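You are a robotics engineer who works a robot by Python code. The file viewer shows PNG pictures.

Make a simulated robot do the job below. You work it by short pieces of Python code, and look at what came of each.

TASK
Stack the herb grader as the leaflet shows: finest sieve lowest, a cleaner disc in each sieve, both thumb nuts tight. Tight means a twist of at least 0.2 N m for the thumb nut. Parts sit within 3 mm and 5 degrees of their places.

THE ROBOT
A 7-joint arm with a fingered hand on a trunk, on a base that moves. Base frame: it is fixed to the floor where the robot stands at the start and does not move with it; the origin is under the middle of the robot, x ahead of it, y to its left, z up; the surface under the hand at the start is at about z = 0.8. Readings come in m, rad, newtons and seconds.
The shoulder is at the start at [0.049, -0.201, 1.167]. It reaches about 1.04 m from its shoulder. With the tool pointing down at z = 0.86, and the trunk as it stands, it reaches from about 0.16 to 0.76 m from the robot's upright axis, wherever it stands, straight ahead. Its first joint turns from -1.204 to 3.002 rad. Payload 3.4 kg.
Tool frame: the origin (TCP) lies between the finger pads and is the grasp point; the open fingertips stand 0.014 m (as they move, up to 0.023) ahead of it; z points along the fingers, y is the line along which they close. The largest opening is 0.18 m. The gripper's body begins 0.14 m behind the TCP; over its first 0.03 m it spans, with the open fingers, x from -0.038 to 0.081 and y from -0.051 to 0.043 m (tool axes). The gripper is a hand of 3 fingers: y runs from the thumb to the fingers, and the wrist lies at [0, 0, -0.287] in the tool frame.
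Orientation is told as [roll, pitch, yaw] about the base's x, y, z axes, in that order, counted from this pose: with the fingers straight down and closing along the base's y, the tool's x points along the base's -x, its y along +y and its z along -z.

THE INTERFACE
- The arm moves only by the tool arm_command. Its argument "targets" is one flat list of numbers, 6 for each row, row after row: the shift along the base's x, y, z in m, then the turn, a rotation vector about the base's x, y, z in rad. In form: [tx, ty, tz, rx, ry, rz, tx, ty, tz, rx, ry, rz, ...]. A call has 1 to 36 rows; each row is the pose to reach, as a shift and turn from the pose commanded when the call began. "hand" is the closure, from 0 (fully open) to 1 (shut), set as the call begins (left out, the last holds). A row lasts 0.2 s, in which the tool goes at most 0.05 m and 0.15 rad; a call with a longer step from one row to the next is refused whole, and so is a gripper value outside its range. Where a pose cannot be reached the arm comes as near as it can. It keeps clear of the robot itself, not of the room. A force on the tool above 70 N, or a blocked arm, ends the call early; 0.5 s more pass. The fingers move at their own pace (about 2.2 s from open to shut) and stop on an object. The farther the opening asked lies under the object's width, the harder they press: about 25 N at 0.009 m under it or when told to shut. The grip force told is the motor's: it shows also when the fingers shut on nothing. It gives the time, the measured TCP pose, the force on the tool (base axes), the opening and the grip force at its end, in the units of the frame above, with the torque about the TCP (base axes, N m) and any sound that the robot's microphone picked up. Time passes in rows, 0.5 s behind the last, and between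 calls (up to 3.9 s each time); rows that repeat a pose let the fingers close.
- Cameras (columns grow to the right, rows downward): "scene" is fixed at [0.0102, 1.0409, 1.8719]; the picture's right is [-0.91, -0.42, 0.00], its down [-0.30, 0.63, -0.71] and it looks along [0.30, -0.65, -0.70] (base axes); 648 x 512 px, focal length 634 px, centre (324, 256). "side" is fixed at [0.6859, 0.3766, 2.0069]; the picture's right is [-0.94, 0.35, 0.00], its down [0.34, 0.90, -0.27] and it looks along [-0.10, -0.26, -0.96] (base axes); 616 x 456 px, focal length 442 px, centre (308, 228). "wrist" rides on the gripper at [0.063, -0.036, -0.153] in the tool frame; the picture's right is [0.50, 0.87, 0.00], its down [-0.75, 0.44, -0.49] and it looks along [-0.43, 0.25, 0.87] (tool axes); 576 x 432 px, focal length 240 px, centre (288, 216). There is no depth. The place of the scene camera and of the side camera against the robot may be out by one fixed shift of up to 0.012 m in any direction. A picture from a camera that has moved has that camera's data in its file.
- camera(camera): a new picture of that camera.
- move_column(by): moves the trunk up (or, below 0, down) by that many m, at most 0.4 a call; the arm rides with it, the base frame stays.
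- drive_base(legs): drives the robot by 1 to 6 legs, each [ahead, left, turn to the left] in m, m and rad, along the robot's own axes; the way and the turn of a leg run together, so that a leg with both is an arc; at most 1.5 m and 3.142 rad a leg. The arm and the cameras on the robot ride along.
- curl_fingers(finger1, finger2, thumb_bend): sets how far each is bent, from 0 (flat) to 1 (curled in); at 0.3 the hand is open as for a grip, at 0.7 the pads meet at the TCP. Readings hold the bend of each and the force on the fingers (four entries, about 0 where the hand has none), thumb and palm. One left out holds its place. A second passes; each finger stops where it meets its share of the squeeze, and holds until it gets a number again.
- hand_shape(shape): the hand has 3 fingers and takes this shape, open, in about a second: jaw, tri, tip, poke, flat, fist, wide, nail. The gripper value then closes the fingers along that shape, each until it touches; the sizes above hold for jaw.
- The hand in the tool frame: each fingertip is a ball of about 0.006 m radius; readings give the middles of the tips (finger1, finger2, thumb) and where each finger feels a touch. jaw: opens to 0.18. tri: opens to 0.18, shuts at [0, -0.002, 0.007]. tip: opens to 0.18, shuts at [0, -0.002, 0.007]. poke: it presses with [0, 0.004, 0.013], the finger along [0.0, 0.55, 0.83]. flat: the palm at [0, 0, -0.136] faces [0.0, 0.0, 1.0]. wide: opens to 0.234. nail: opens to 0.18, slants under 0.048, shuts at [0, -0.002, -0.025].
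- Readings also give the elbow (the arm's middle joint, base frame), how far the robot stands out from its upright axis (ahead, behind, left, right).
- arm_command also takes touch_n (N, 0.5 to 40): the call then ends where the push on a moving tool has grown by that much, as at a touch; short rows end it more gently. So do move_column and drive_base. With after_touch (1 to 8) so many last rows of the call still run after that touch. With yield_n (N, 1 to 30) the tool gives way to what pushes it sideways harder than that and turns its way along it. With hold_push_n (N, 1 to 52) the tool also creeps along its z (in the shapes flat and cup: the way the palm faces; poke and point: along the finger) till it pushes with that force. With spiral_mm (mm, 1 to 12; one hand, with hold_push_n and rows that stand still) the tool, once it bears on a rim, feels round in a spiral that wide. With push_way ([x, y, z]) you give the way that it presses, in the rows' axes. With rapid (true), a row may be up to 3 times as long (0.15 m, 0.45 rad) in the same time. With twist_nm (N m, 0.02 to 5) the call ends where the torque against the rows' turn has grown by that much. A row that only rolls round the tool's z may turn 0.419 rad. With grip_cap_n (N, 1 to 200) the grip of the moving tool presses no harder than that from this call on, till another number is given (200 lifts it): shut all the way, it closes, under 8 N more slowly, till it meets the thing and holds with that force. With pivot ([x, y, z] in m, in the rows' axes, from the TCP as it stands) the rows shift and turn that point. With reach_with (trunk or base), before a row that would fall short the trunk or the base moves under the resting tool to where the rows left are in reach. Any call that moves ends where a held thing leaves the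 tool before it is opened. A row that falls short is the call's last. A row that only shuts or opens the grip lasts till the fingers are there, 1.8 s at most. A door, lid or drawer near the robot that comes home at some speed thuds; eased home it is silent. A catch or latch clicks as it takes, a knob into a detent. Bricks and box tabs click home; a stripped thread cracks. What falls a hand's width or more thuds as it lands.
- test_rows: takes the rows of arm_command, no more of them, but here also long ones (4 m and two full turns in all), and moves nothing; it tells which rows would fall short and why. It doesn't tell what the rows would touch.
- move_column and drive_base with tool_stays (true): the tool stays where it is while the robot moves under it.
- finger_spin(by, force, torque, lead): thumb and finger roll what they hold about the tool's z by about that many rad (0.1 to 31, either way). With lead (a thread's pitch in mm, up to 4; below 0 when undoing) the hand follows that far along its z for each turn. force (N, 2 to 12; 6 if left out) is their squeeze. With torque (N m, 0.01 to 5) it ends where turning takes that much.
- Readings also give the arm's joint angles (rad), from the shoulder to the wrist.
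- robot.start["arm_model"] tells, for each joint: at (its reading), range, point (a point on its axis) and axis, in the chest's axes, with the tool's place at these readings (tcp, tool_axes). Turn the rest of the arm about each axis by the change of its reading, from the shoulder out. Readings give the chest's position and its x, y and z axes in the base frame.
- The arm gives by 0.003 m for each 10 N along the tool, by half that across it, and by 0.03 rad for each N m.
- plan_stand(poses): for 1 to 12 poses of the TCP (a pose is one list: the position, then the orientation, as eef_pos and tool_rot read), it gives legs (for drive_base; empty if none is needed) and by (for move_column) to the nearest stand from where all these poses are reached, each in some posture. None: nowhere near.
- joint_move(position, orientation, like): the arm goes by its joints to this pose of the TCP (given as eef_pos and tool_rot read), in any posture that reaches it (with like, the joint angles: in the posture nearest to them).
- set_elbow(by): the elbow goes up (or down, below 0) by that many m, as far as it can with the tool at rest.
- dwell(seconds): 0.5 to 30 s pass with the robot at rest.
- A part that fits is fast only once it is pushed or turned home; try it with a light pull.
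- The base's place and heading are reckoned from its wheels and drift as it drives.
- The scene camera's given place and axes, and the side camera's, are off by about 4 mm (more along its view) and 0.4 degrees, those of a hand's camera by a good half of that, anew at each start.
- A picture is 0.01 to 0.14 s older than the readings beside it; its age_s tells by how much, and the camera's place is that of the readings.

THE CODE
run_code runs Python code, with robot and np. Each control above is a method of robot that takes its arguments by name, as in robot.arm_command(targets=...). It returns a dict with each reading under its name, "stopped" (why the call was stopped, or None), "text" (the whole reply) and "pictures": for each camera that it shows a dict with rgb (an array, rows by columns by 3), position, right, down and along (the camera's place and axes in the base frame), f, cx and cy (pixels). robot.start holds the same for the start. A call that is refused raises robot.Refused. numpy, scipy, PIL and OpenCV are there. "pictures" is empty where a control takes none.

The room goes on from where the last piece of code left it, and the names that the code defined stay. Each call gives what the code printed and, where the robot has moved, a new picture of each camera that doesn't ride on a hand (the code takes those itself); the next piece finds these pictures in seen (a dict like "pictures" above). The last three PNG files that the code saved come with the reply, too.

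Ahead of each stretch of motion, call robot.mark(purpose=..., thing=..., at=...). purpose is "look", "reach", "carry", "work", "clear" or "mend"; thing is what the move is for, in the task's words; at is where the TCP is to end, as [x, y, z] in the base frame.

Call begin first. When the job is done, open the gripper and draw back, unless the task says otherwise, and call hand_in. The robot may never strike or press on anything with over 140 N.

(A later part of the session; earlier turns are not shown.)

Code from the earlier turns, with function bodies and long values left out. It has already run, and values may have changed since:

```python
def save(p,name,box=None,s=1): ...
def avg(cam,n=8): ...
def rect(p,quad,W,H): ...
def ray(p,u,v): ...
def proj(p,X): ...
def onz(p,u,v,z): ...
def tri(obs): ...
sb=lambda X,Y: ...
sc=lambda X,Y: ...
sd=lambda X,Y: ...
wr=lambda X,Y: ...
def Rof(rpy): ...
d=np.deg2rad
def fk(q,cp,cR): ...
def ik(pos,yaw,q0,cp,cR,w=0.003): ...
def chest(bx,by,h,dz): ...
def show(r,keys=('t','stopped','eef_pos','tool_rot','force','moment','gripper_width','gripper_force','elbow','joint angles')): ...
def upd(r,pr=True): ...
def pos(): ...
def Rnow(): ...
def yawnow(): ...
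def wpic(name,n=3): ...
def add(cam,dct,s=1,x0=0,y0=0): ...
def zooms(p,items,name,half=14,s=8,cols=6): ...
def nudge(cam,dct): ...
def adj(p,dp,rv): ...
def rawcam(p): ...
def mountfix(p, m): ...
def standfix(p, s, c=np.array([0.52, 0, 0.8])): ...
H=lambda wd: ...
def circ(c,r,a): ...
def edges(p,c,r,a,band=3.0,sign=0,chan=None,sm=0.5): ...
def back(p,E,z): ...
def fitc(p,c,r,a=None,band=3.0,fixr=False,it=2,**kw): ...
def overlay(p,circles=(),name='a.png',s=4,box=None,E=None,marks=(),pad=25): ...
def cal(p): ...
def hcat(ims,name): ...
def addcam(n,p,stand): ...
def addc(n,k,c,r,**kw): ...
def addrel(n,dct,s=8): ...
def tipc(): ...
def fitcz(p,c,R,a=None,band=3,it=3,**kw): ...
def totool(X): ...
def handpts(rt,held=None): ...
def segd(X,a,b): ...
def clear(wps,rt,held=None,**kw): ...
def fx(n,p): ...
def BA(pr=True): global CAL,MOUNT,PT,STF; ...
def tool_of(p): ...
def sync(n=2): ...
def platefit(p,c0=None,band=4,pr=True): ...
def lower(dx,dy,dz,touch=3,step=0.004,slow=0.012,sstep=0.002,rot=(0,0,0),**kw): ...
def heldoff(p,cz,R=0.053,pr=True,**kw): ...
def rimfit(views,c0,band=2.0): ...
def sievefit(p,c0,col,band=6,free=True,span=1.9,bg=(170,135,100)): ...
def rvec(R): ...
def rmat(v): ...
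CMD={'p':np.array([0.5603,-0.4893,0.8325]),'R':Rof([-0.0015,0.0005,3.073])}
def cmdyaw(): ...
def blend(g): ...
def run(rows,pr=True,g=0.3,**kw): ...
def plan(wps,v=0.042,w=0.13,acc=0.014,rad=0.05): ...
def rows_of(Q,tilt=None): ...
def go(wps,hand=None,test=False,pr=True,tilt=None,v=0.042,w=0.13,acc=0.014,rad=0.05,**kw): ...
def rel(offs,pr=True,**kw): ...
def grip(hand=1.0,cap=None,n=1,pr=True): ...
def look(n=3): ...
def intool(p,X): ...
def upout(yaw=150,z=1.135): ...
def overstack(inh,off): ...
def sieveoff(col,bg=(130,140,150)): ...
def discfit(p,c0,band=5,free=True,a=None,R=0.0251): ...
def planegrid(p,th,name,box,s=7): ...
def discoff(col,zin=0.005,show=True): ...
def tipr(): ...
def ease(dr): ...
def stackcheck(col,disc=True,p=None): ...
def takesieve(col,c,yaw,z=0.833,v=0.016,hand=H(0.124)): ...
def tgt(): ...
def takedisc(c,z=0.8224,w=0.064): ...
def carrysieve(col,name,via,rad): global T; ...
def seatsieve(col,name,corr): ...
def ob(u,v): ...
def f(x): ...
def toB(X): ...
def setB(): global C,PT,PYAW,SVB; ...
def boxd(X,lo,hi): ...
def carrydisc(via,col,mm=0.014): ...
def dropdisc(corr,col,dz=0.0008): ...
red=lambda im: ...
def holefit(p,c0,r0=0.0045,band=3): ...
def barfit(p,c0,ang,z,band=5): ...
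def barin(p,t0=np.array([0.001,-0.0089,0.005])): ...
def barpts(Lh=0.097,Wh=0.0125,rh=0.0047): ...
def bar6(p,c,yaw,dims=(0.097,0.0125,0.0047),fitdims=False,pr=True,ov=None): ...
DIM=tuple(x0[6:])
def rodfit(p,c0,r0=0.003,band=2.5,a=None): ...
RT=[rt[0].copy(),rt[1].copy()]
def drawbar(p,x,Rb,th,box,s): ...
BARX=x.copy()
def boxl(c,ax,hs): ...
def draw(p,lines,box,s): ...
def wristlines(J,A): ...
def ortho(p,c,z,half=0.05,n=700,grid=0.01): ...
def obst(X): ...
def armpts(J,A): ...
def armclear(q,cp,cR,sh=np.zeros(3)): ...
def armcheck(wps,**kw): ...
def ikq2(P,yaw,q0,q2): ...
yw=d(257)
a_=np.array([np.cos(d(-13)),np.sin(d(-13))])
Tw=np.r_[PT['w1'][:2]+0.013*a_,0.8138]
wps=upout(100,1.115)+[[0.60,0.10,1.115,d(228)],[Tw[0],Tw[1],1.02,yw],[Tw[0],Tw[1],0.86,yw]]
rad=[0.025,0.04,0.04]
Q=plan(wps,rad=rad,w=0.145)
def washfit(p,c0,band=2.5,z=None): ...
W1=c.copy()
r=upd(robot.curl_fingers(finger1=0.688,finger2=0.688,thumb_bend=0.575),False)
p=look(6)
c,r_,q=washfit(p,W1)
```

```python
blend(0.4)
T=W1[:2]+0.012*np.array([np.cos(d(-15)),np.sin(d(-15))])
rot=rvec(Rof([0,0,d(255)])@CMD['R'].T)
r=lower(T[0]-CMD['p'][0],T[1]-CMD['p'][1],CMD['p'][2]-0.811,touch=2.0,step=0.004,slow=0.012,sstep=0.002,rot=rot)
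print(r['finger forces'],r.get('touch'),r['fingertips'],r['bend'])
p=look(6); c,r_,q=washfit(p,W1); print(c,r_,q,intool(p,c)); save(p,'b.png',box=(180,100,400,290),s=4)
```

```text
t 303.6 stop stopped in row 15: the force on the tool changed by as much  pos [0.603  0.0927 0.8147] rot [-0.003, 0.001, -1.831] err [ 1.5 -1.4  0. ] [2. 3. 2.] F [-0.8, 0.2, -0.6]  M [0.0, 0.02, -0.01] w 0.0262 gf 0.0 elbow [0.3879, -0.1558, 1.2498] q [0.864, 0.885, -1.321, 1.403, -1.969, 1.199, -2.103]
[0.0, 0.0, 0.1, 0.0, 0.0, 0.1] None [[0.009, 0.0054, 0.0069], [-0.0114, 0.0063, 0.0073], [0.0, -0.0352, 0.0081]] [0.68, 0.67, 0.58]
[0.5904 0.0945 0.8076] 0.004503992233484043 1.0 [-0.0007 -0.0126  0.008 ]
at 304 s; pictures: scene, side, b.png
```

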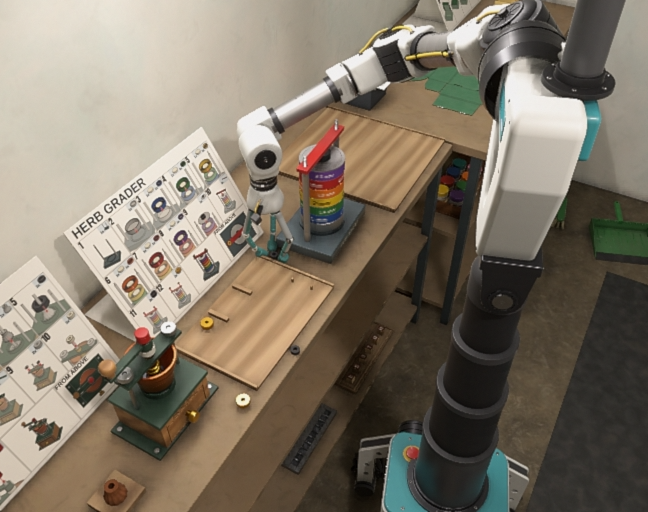

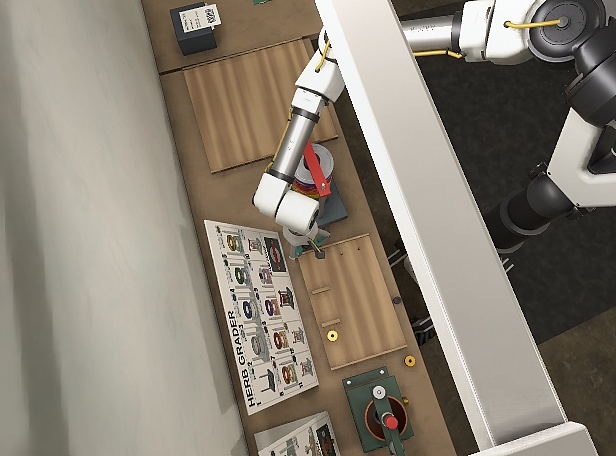

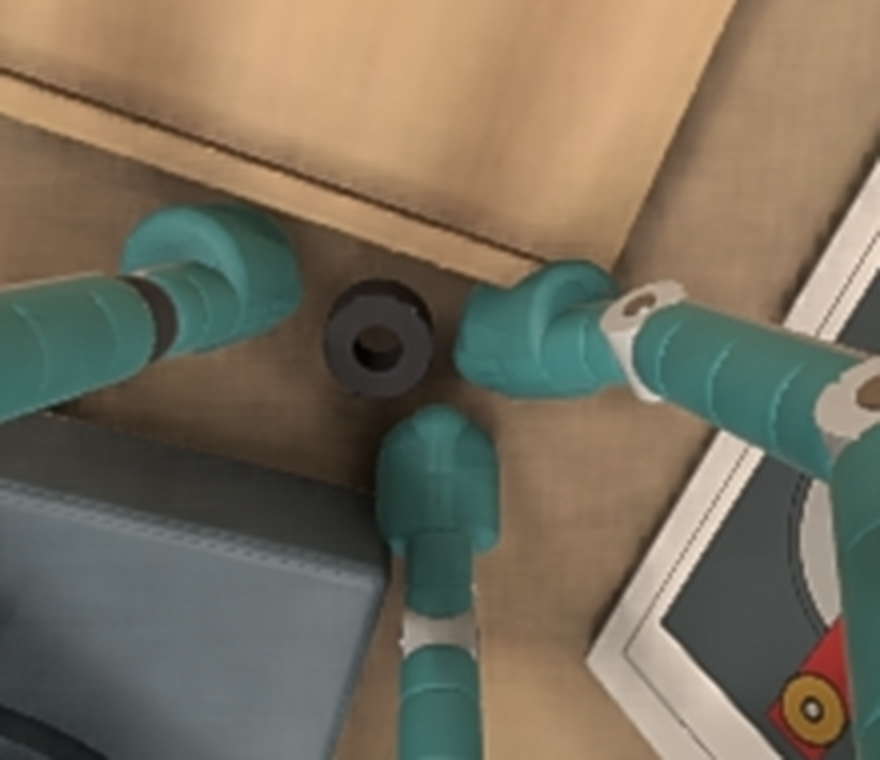

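```python
CMD['p']=CMD['p']+0.5*(pos()-CMD['p'])
r=rel([[-0.001,0.0005,-0.002],[-0.001,0.0005,-0.002]],grip_cap_n=6); print(r['finger forces'],r.get('touch'),r['fingertips'],r['shape'])
r=upd(robot.curl_fingers(thumb_bend=0.68),False); print(r['text'])
p=look(6); c,r_,q=washfit(p,c); print(c,r_,q,intool(p,c)); save(p,'b.png',box=(180,100,400,290),s=4)
```

```text
t 304.7 stop None pos [0.6017 0.0941 0.8155] rot [-0.003, 0.001, -1.831] err [0.3 0.4 2.8] [1. 2. 1.] F [0.9, -0.6, 3.7]  M [0.03, 0.0, -0.01] w 0.0281 gf 1.6 elbow [0.3879, -0.1558, 1.2498] q [0.864, 0.885, -1.321, 1.407, -1.974, 1.199, -2.096]
[1.3, 2.2, 0.1, 0.0, 0.0, 0.0] [[0.0196, 0.0083, 0.0029], [-0.0083, 0.005, 0.0149], None] [[0.009, 0.0064, 0.007], [-0.0091, 0.0038, 0.0067], [0.0002, -0.0351, 0.0069]] fingers
t: 305.9
eef_pos: [0.6003, 0.0956, 0.8149]
tool_rot: [-0.009, 0.003, -1.831]
force: [-1.4, -0.5, 6.6]
mean force: [0.04, -1.1, 4.59]
moment: [0.03, 0.08, 0.02]
gripper_width: 0.0228
gripper_force: 3.0
shape: fingers
bend: [0.68, 0.67, 0.6]
finger forces: [1.3, 1.6, 0.0, 0.0, 3.3, 0.0]
fingertips: [[0.0095, 0.0048, 0.0071], [-0.01, 0.0061, 0.0078], [-0.0002, -0.0323, 0.0087]]
touch: [[0.0221, 0.0079, 0.0008], [-0.0107, 0.0073, 0.013], [-0.001, -0.0344, 0.016]]
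joint angles: [0.864, 0.885, -1.319, 1.405, -1.967, 1.203, -2.101]
elbow: [0.3879, -0.1558, 1.2498]
trunk travel left (down, up): [-0.522, 0.021]
robot x, y, heading: [0.0546, 0.2591, 0.242]
stands out: [0.586, 0.275, 0.263, 0.567]
chest position: [0.0629, 0.2463, 1.4168]
chest axes: [[0.9712, 0.2384, -0.0059], [-0.2383, 0.9711, 0.009], [0.0079, -0.0074, 0.9999]]
[0.5895 0.0962 0.8076] 0.0045044767602117715 1.0 [-0.002  -0.0099  0.0086]
at 306 s; pictures: scene, side, b.png
```

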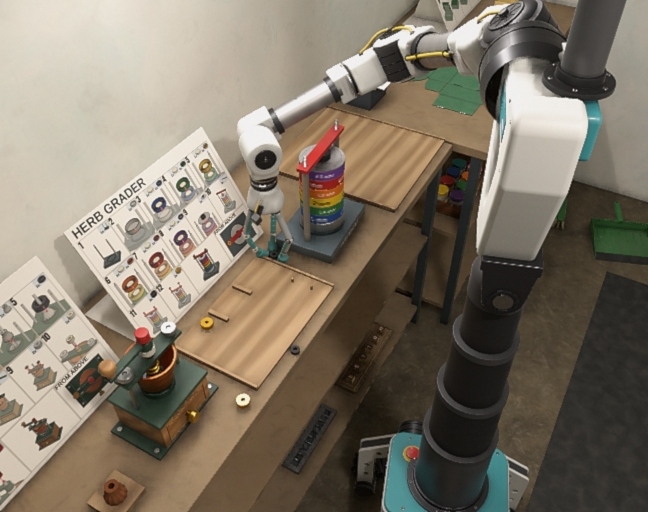

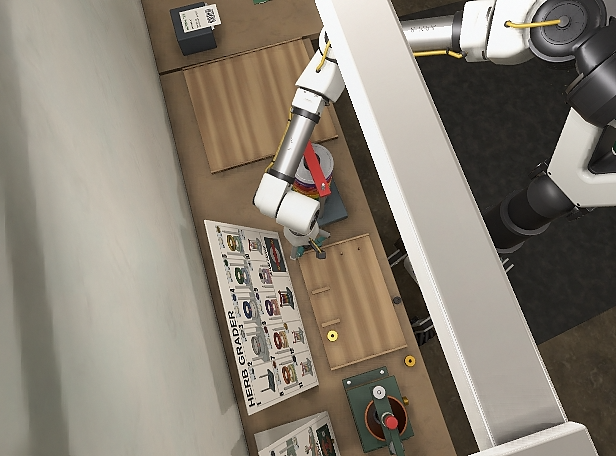

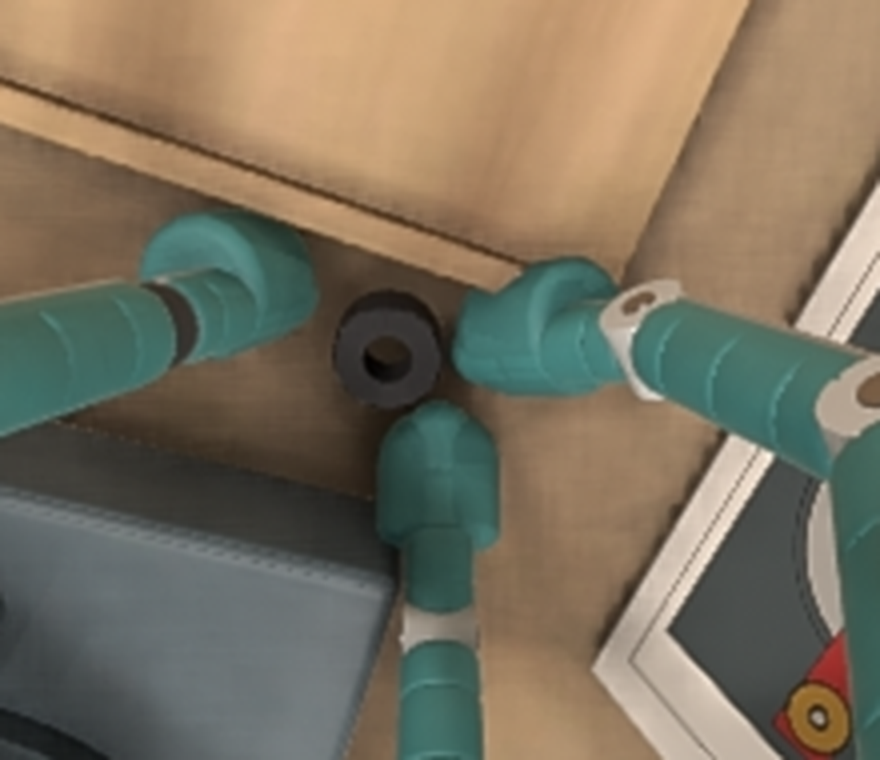

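```python
r=rel([[0,-0.001,0.0022],[0,-0.001,0.0022],[0,-0.001,0.0022]]); print(r['finger forces'],r.get('touch'),r['fingertips'],r['shape'])
if r['fingertips'][2][1]<-0.028:
    r=upd(robot.curl_fingers(thumb_bend=0.68),False); print(r['text'])
p=look(6); c,r_,q=washfit(p,c); print(c,r_,q,intool(p,c)); save(p,'b.png',box=(180,100,400,290),s=4)
```

```text
t 307.1 stop None pos [0.601  0.0963 0.8163] rot [-0.009, 0.003, -1.831] err [-0.5  3.4  0.6] [4. 7. 1.] F [-0.5, 0.7, 3.2] [-0.46, 0.65, 3.37] M [0.07, 0.15, -0.04] w 0.0235 gf 1.6 elbow [0.3893, -0.1541, 1.2506] q [0.864, 0.887, -1.319, 1.407, -1.965, 1.203, -2.101]
[0.0, 0.2, 0.0, 0.0, 3.7, 0.0] [None, None, [-0.0008, -0.0339, 0.0168]] [[0.0103, 0.005, 0.007], [-0.0131, 0.0063, 0.0087], [-0.0002, -0.0319, 0.0099]] fingers
t: 308.6
eef_pos: [0.6016, 0.0933, 0.8161]
tool_rot: [-0.003, 0.001, -1.83]
force: [-0.3, -0.2, 3.0]
mean force: [-0.26, 0.11, 3.12]
moment: [0.0, -0.04, 0.02]
gripper_width: 0.0141
gripper_force: 1.8
shape: fingers
bend: [0.68, 0.66, 0.64]
finger forces: [0.5, 2.9, 0.0, 0.0, 0.4, 0.1]
fingertips: [[0.0103, 0.005, 0.007], [-0.012, 0.0068, 0.0076], [0.0005, -0.0222, 0.0083]]
touch: [[0.0073, 0.0, 0.0073], [-0.012, 0.0071, 0.0154], [-0.001, -0.0167, 0.0076]]
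joint angles: [0.864, 0.887, -1.321, 1.41, -1.972, 1.201, -2.098]
elbow: [0.3879, -0.1551, 1.2494]
trunk travel left (down, up): [-0.522, 0.021]
robot x, y, heading: [0.0546, 0.2591, 0.242]
stands out: [0.585, 0.275, 0.263, 0.568]
chest position: [0.0633, 0.2464, 1.4168]
chest axes: [[0.9711, 0.2384, -0.0063], [-0.2383, 0.9711, 0.009], [0.0082, -0.0073, 0.9999]]
[0.5961 0.0945 0.8076] 0.009967140929567077 0.4 [-0.0006 -0.0061  0.0074]
at 309 s; pictures: scene, side, b.png
```

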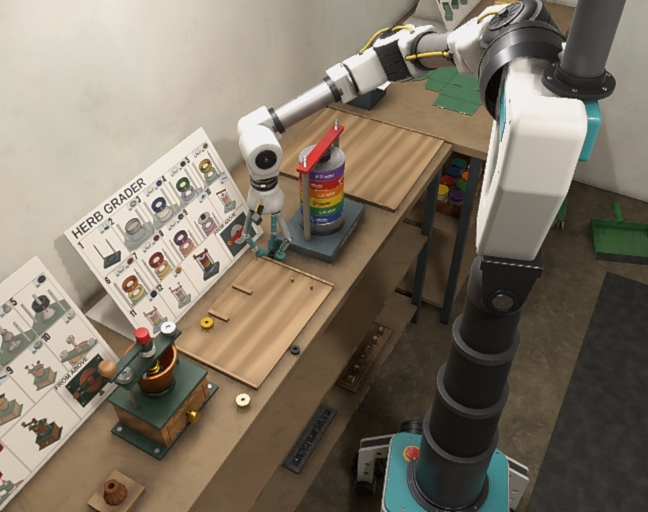

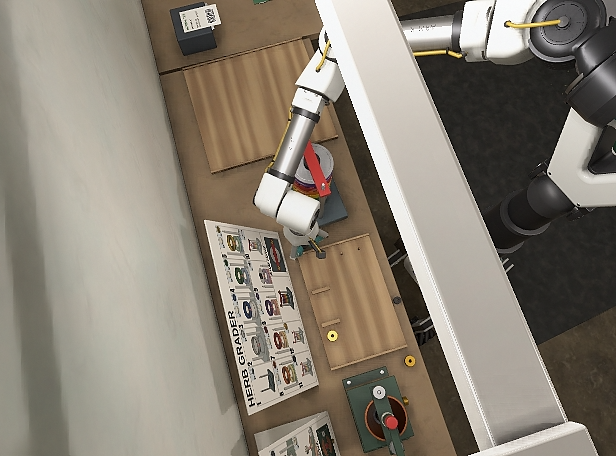

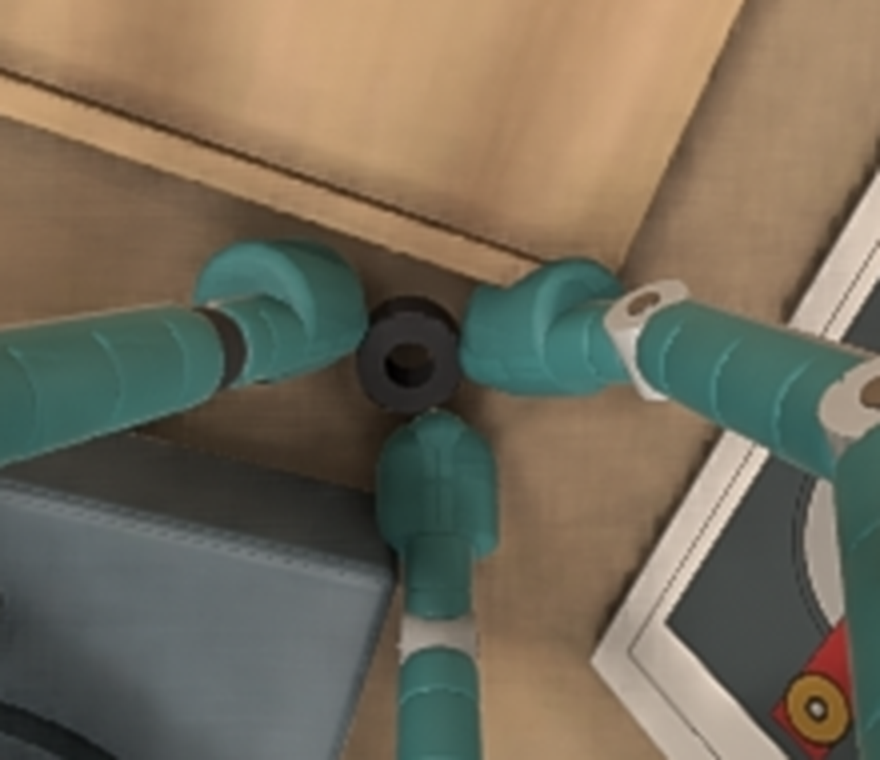

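```python
r=upd(robot.curl_fingers(finger1=0.74,finger2=0.74,thumb_bend=0.74),False); print(r['text'])
p=look(6); c,r_,q=washfit(p,p['tp']+p['tR']@np.array([-0.0006,-0.0061,0.0074])); print(c,r_,q,intool(p,c)); save(p,'b.png',box=(180,100,400,290),s=4)
```

```text
t: 309.5
eef_pos: [0.6014, 0.0935, 0.8157]
tool_rot: [-0.003, 0.003, -1.83]
force: [0.3, 1.4, 1.8]
mean force: [-0.24, 0.02, 2.13]
moment: [0.0, 0.01, -0.01]
gripper_width: 0.0096
gripper_force: 5.0
shape: fingers
bend: [0.69, 0.67, 0.66]
finger forces: [3.0, 4.3, 0.0, 0.0, 3.3, 0.0]
fingertips: [[0.0085, 0.0054, 0.0072], [-0.0108, 0.0059, 0.0076], [-0.0001, -0.0189, 0.0077]]
touch: [[0.0043, 0.0019, 0.0065], [-0.0087, 0.0049, 0.0098], [-0.0005, -0.0141, 0.008]]
joint angles: [0.864, 0.887, -1.321, 1.41, -1.97, 1.201, -2.098]
elbow: [0.388, -0.1553, 1.2492]
trunk travel left (down, up): [-0.522, 0.021]
robot x, y, heading: [0.0546, 0.2591, 0.242]
stands out: [0.585, 0.275, 0.263, 0.568]
chest position: [0.0626, 0.247, 1.4154]
chest axes: [[0.9711, 0.2384, -0.0064], [-0.2384, 0.9711, 0.0091], [0.0083, -0.0073, 0.9999]]
[0.597  0.0918 0.8072] 0.004454497618275366 1.0 [-0.0031 -0.0042  0.0074]
at 310 s; pictures: scene, side, b.png
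```

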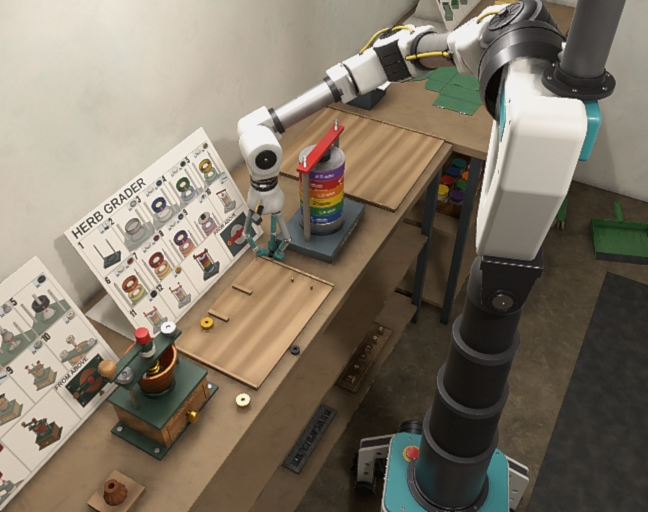

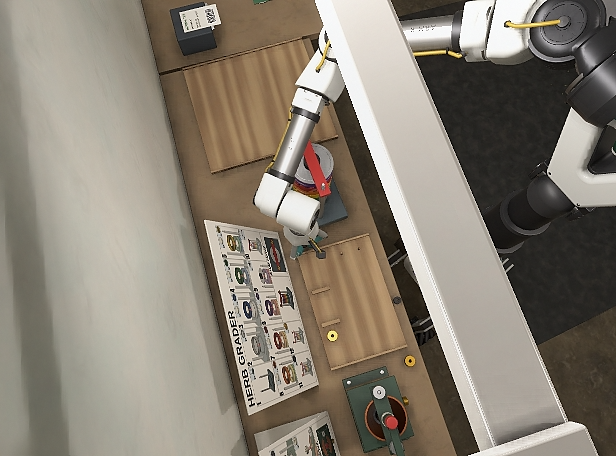

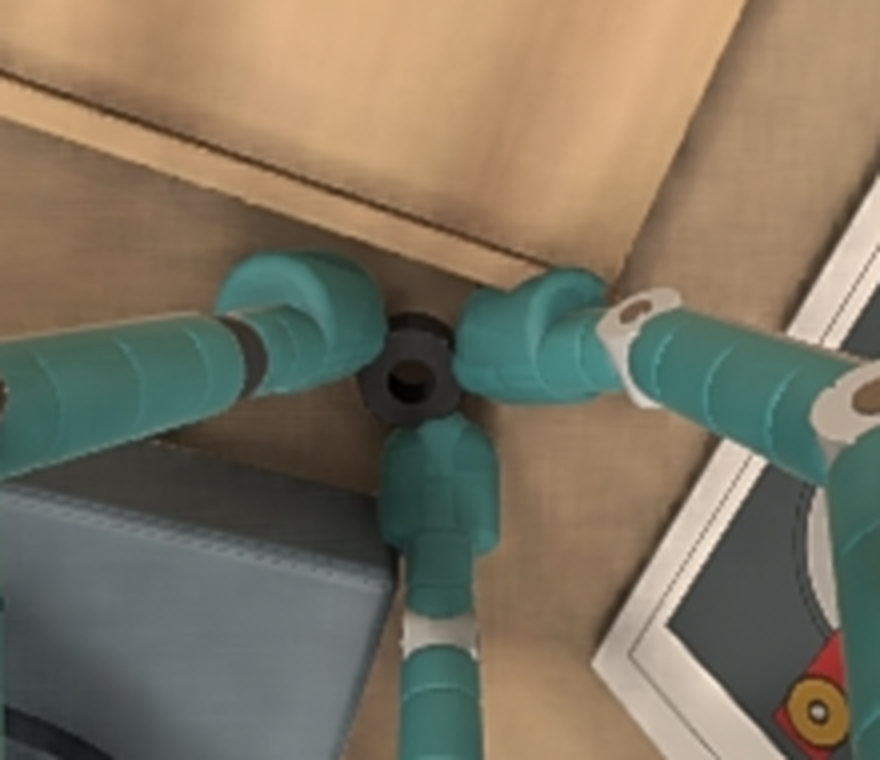

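```python
robot.mark(purpose='carry',thing='washer',at=[float(RT[1][0]),float(RT[1][1]),1.068])
r=rel([[0,0,0.003],[0,0,0.008],[0,0,0.016],[0,0,0.025]]); print(r['finger forces'],r.get('touch'),r['fingertips'],r['shape'])
p=look(8); c,r_,q=washfit(p,p['tp']+p['tR']@np.array([-0.003,-0.0042,0.0074])); print(c,r_,q,intool(p,c))
overlay(p,[(c,0.0045),(c,0.01),(c-[0,0,0.008],0.01),(c-[0,0,0.008],0.0045)],'a.png',s=14,pad=12)
```

```text
t 310.8 stop None pos [0.6014 0.0946 0.8407] rot [-0.003, 0.003, -1.83] err [ 0.1  0.7 -0.2] [ 2. -1.  2.] F [-1.0, 0.4, 0.0]  M [0.0, 0.02, -0.01] w 0.0095 gf 4.2 elbow [0.3873, -0.161, 1.258] q [0.89, 0.913, -1.312, 1.464, -1.96, 1.243, -2.079]
[3.0, 2.0, 0.1, 0.1, 3.1, 0.0] [[0.0046, 0.0017, 0.0075], [-0.0079, 0.0043, 0.008], [-0.0002, -0.0129, 0.0084]] [[0.0065, 0.0049, 0.007], [-0.0118, 0.0073, 0.0085], [-0.0001, -0.0189, 0.0077]] fingers
[0.5968 0.0929 0.8324] 0.004445479773603779 1.0 [-0.0034 -0.004   0.0074]
at 311 s; pictures: scene, side, a.png
```

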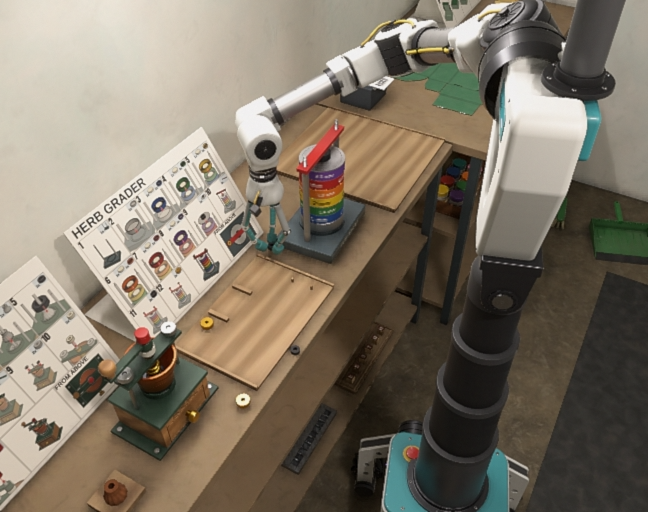

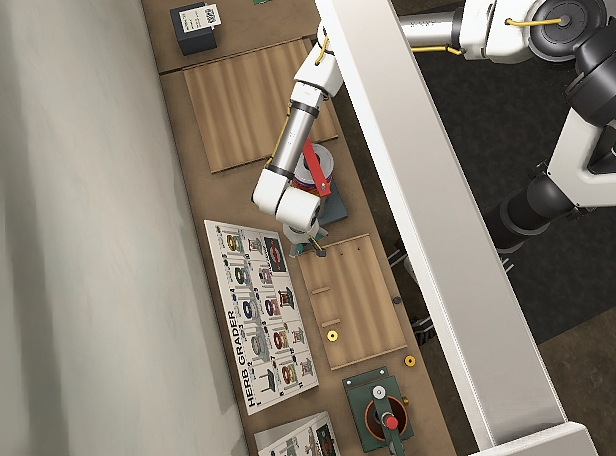

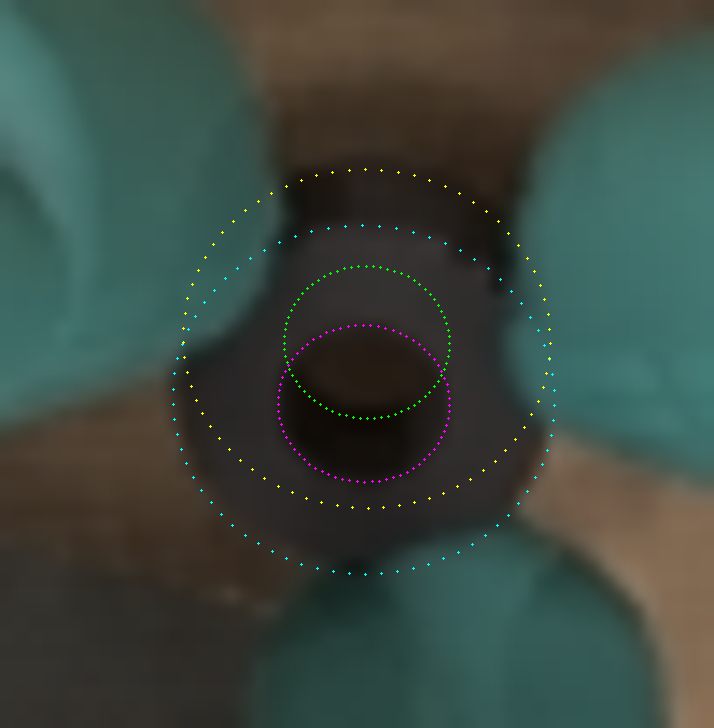

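```python
inh=intool(p,c); yw=d(255)
T=RT[1][:2]-(Rof([0,0,yw])@inh)[:2]
P0=CMD['p']; wps=[[P0[0],P0[1],1.135,yw],[T[0],T[1],1.128,yw]]
rad=[0.05]
m=clear(wps,0.018,rad=rad,v=0.036,acc=0.010); armcheck(wps,rad=rad); assert m>0.012 and go(wps,test=True,rad=rad,v=0.036,acc=0.010)
r=go(wps,rad=rad,v=0.036,acc=0.010); print(r['finger forces'],r.get('touch'),r['fingertips'])
p=look(8); c,r_,q=washfit(p,p['tp']+p['tR']@inh); print(c,r_,q,intool(p,c))
c2,r2,q2=rodfit(p,np.r_[RT[1][:2],1.0745],band=3); print('rod',c2,r2,q2,'diff',c2-c)
overlay(p,[(c,0.0045),(c2,0.003),(c-[0,0,0.008],0.01),(np.r_[c2[:2],1.052],0.005)],'a.png',s=9,pad=22)
```

```text
14 rows {'rod2top': (0.038, [0.6, 0.09, 0.89]), 'leaflet': (0.039, [0.6, 0.09, 0.84]), 'stack': (0.051, [0.6, 0.09, 0.95]), 'bar': (0.025, [0.6, 0.09, 0.91])}
arm {'rod2top': (0.052, [0.6, 0.09, 0.85]), 'bar': (0.05, [0.6, 0.09, 0.85])} last q [ 1.21  1.25 -1.13  1.94 -1.64  1.7  -1.98] elbow [ 0.3406 -0.2539  1.3711] 0.0
14 every row is in reach
t 314.0 stop None pos [0.5321 0.0431 1.127 ] rot [-0.003, 0.003, -1.83] err [ 0.2 -1.  -1. ] [4. 2. 3.] F [0.5, -0.4, -0.9]  M [-0.02, 0.0, -0.03] w 0.0095 gf 3.8 elbow [0.3385, -0.249, 1.3744] q [1.183, 1.262, -1.105, 1.983, -1.646, 1.705, -1.955]
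[2.9, 2.0, 0.1, 0.1, 3.1, 0.0] [[0.0039, 0.002, 0.0063], [-0.0075, 0.0042, 0.0079], [0.0, -0.0123, 0.0078]] [[0.0065, 0.0049, 0.007], [-0.0118, 0.0073, 0.0085], [-0.0001, -0.0189, 0.0077]]
[0.5264 0.0419 1.12  ] 0.004456315105746749 0.5916666666666667 [-0.0034 -0.004   0.0074]
rod [0.525  0.0408 1.0745] 0.0030546620540705506 1.0 diff [-0.0013 -0.0011 -0.0455]
at 314 s; pictures: scene, side, a.png
```

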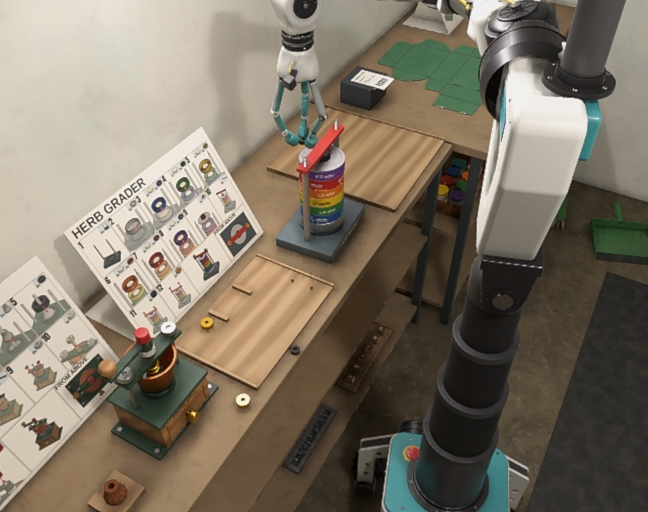

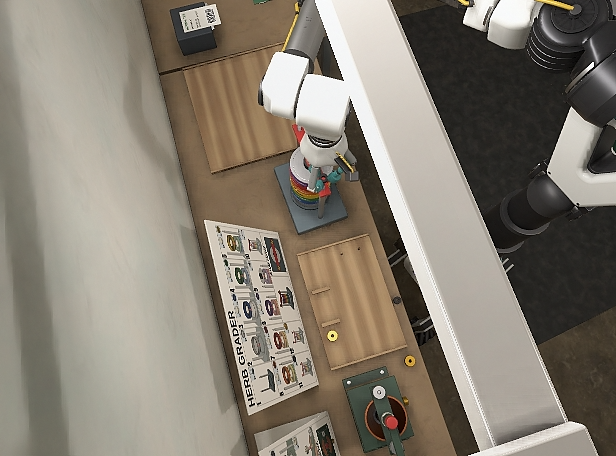

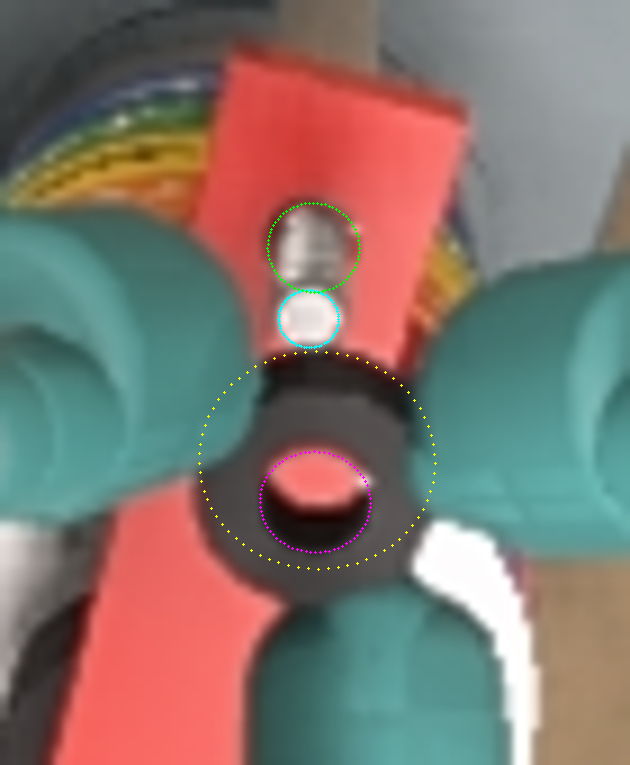

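```python
def glide(D,n=5,**kw):
    f=np.array([(1-np.cos(np.pi*(i+1)/n))/2 for i in range(n)]); g=np.minimum(1,f*1.6)
    D=np.r_[D,np.zeros(6-len(D))]
    return rel([[D[0]*b,D[1]*b,D[2]*a,*(D[3:]*b)] for a,b in zip(f,g)],**kw)
r=glide([-0.0012,-0.0017,-0.0345],6)
p=look(8); c=p['tp']+p['tR']@inh; c1,r1,E,q1=fitc(p,c,0.0045,band=2,it=3,fixr=True); print(c,c1,q1)
overlay(p,[(c,0.0045),(np.r_[c[:2],1.0745],0.003),(c-[0,0,0.008],0.0045),(np.r_[c[:2],1.052],0.005)],'a.png',s=14,pad=16)
e=platefit(p,pr=False) if False else None
print('bar',end=' '); xb,hh,Rb=bar6(p,BARX[:3],BARX[5],DIM)
```

```text
t 315.7 stop None pos [0.5319 0.0413 1.0908] rot [-0.003, 0.003, -1.83] err [ 1.1 -0.8 -2.4] [3. 1. 2.] F [-1.5, -0.3, -0.1]  M [-0.01, -0.03, 0.07] w 0.0095 gf 4.3 elbow [0.3332, -0.2519, 1.367] q [1.124, 1.271, -1.131, 1.983, -1.691, 1.632, -1.962]
[0.5269 0.0403 1.0836] [0.5269 0.0404 1.0836] 0.9333333333333333
bar bar c [ 0.5253 -0.0358  1.0517] roll,pitch,yaw [ 1.66  0.74 89.1 ] dims [0.0969 0.0131 0.0045] q 0.6 
  holes [array([ 0.5241, -0.1158,  1.0528]), array([0.5266, 0.0442, 1.0507])] tool [-0.155   0.0337  0.0377] [ 0.0002 -0.0053  0.0403]
at 316 s; pictures: scene, side, a.png
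```

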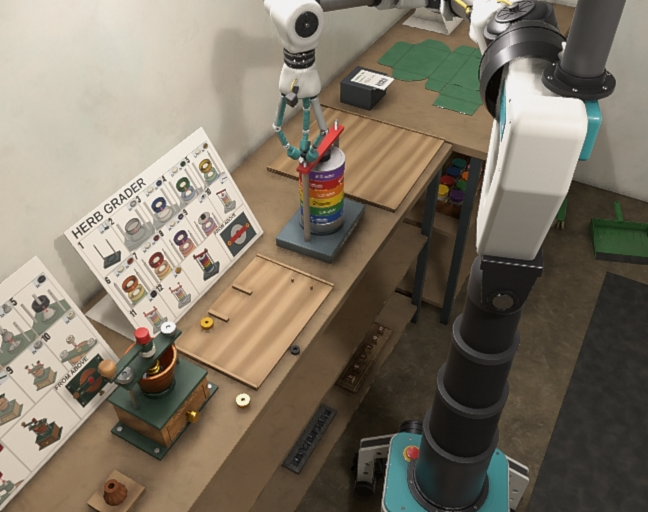

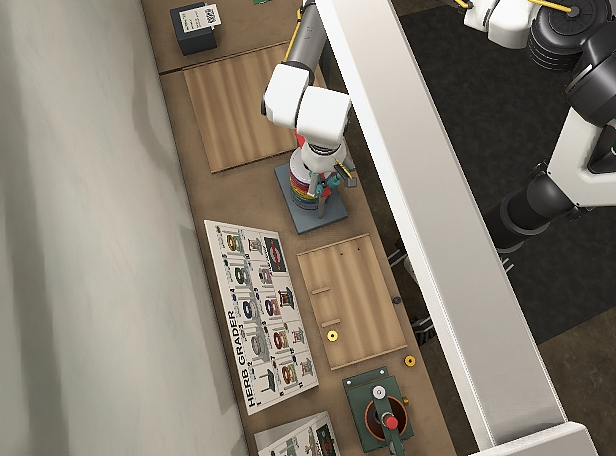

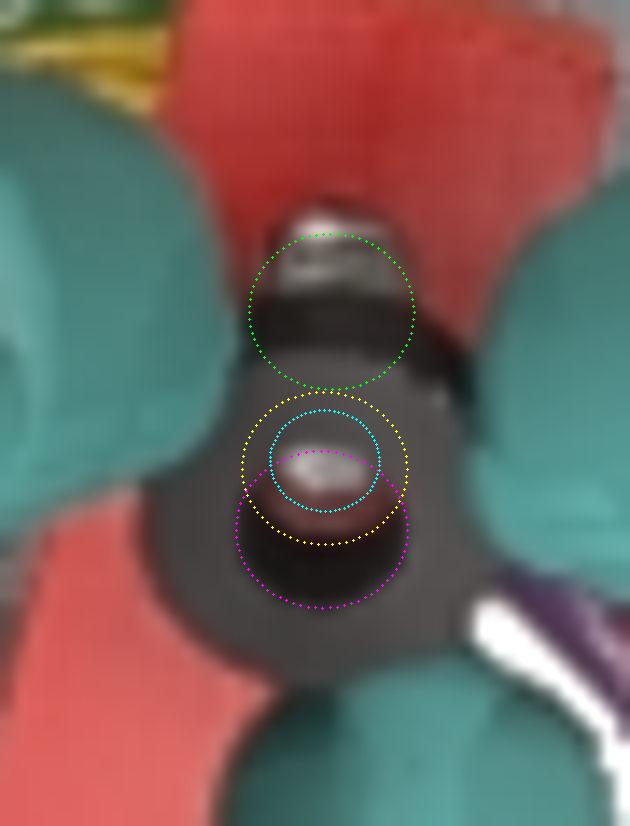

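```python
r=lower(0.0005,0.0,CMD['p'][2]-1.0655,touch=2.5,step=0.003,slow=0.004,sstep=0.002)
print(r['finger forces'],r.get('touch'),r['fingertips'])
p=look(8); c=p['tp']+p['tR']@inh
overlay(p,[(c,0.0045),(np.r_[c[:2],1.0745],0.003),(c-[0,0,0.008],0.01)],'a.png',s=14,pad=16)
```

```text
t 318.2 stop stopped in row 10: the force on the tool changed by as much  pos [0.531  0.0425 1.0696] rot [-0.003, 0.003, -1.83] err [-0.6  0.6  0. ] [2. 1. 1.] F [0.8, 0.1, 0.9]  M [-0.02, -0.02, -0.03] w 0.0095 gf 3.9 elbow [0.3343, -0.2504, 1.3611] q [1.086, 1.267, -1.147, 1.974, -1.723, 1.588, -1.967]
[3.0, 2.4, 0.0, 0.1, 2.9, 0.1] [[0.0028, 0.0018, 0.0069], [-0.0086, 0.0048, 0.0108], [-0.0002, -0.013, 0.008]] [[0.0069, 0.0058, 0.0068], [-0.0118, 0.0073, 0.0085], [-0.0001, -0.0189, 0.0077]]
at 318 s; pictures: scene, side, a.png
```

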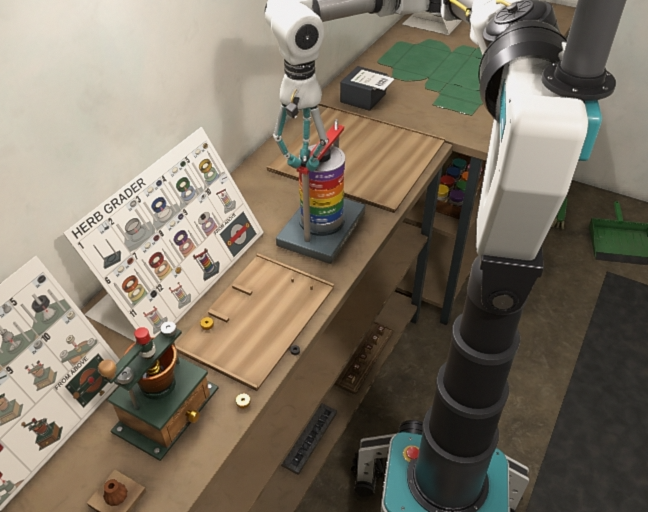

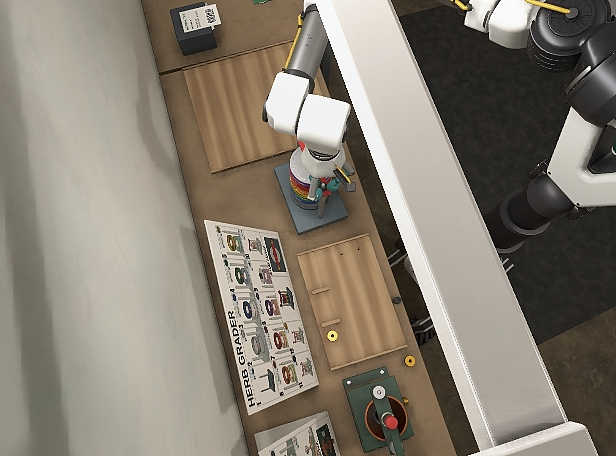

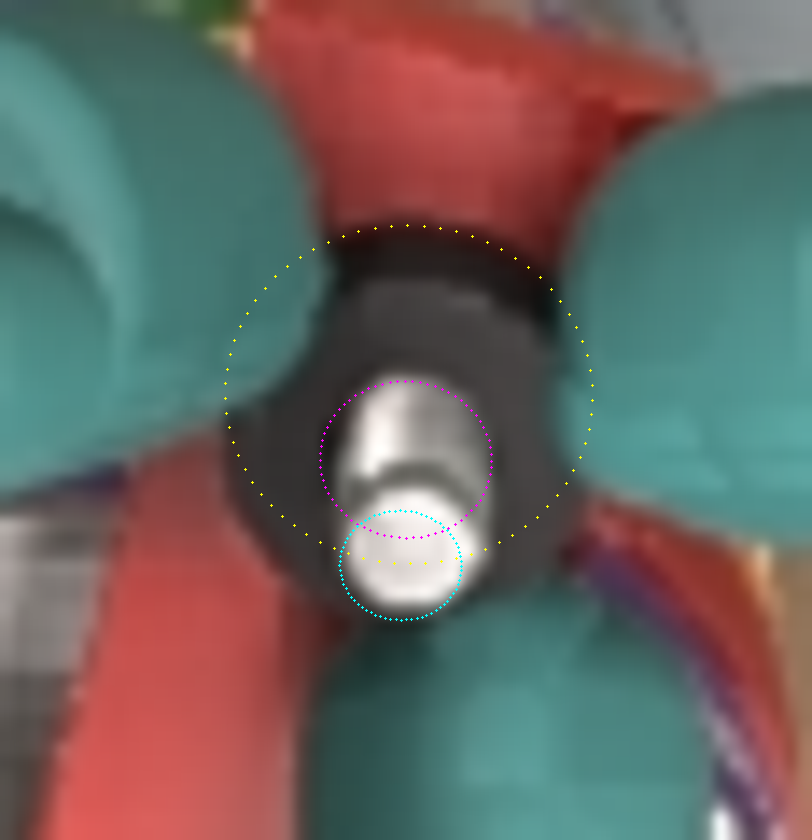

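```python
y2=d(266.5); n_=np.array([np.cos(d(-3.5)),np.sin(d(-3.5))])
W2=np.array([0.4155,0.3287,0.8076]); T=W2[:2]-0.004*n_
wps=upout(255,1.125)+[[0.44,0.25,1.125,d(263)],[T[0],T[1],0.99,y2],[T[0],T[1],0.865,y2]]
rad=[0.03,0.08,0.06]
m=clear(wps,0.022,rad=rad); armcheck(wps+[[T[0],T[1],0.814,y2]],rad=rad+[0.001]); ok=go(wps,test=True,rad=rad)
print(np.round(plan(wps,rad=rad),3))
```

```text
17 rows {'rod2top': (0.006, [0.53, 0.04, 1.07]), 'stack': (0.029, [0.53, 0.04, 1.07]), 'bar': (0.001, [0.53, 0.04, 1.07])}
arm {'rod2top': (0.054, [0.41, 0.33, 0.81]), 'bar': (0.057, [0.41, 0.33, 0.81])} last q [ 0.87  0.47 -1.51  1.66 -2.22  1.39 -1.61] elbow [ 0.4184 -0.019   1.1856] 0.0
17 every row is in reach
[[0.532 0.042 1.079 4.452]
 [0.531 0.042 1.101 4.452]
 [0.522 0.063 1.124 4.465]
 [0.506 0.099 1.125 4.489]
 [0.491 0.135 1.125 4.513]
 [0.475 0.171 1.125 4.537]
 [0.459 0.207 1.122 4.561]
 [0.445 0.241 1.109 4.585]
 [0.433 0.27  1.085 4.606]
 [0.425 0.292 1.053 4.623]
 [0.418 0.31  1.019 4.637]
 [0.414 0.323 0.982 4.647]
 [0.412 0.329 0.944 4.651]
 [0.412 0.329 0.909 4.651]
 [0.412 0.329 0.885 4.651]
 [0.412 0.329 0.87  4.651]
 [0.412 0.329 0.865 4.651]]
at 318 s; pictures: scene, side
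```

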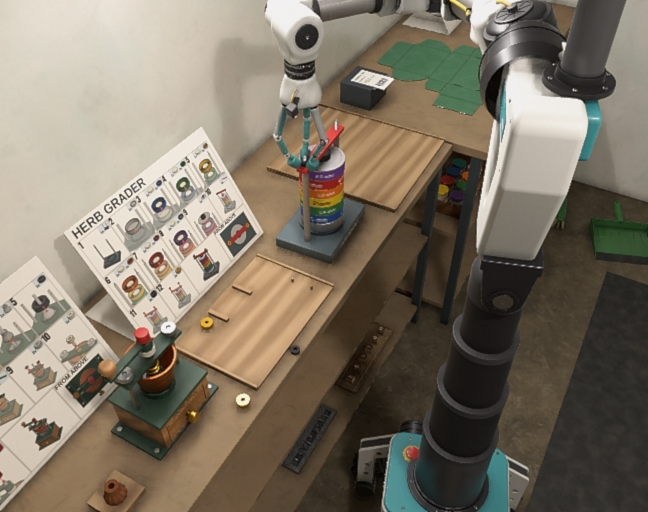

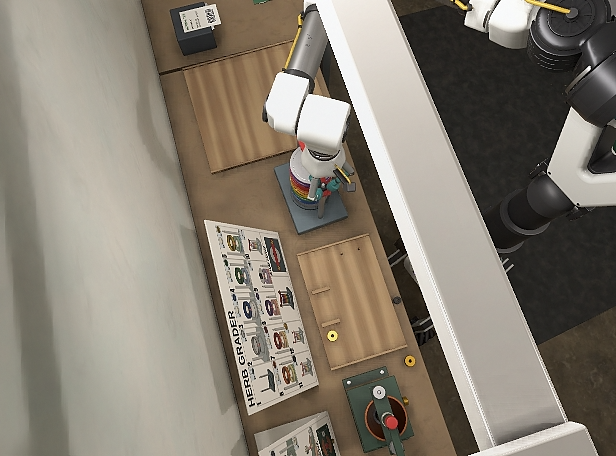

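```python
robot.mark(purpose='clear',thing='washer',at=[0.531,0.0425,1.12])
r=rel([[0,0,0.001]],hand=H(0.032)); print(r['shape'],r['fingertips'],r['finger forces'],r.get('touch'))
p=look(6); overlay(p,[(np.r_[RT[1][:2],1.0615],0.01),(np.r_[RT[1][:2],1.0745],0.003)],'c.png',s=10,pad=20)
assert max(r['finger forces'])<2 and r['gripper_width']>0.028
robot.mark(purpose='reach',thing='washer',at=[float(T[0]),float(T[1]),0.8147])
r=go(wps,rad=rad)
p=look(8); pw2=p; c,r_,q=washfit(p,W2); print(c,r_,q,intool(p,c),r['fingertips'])
hcat([ortho(p,W2,0.7996,0.04),ortho(p,W2,0.8076,0.04)],'a.png'); save(p,'b.png',s=2)
```

```text
t 319.3 stop None pos [0.5317 0.0425 1.0696] rot [-0.003, 0.003, -1.83] err [ 0.2  0.5 -1. ] [1. 1. 1.] F [-0.5, -0.5, -0.1]  M [0.03, 0.0, 0.01] w 0.0329 gf 0.1 elbow [0.3343, -0.2504, 1.3611] q [1.087, 1.265, -1.147, 1.972, -1.723, 1.59, -1.967]
jaw [[0.0186, 0.0111, 0.0074], [-0.0206, 0.0107, 0.0073], [0.0001, -0.023, 0.0073]] [0.0, 0.0, 0.0, 0.0, 0.1, 0.0] None
t 323.6 stop None pos [0.4117 0.3297 0.8664] rot [0.001, 0.001, -1.635] err [0.2 0.8 1.4] [ 1. -1. -3.] F [-0.1, -0.7, 0.0]  M [0.01, 0.0, -0.03] w 0.0325 gf 0.1 elbow [0.44, -0.0137, 1.219] q [0.972, 0.496, -1.538, 1.794, -2.154, 1.45, -1.508]
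[0.4149 0.3276 0.8076] 0.004409440562976359 1.0 [-0.0018  0.005   0.0594] [[0.0186, 0.0111, 0.0074], [-0.0206, 0.0107, 0.0073], [0.0001, -0.023, 0.0073]]
at 324 s; pictures: scene, side, c.png, a.png, b.png
```

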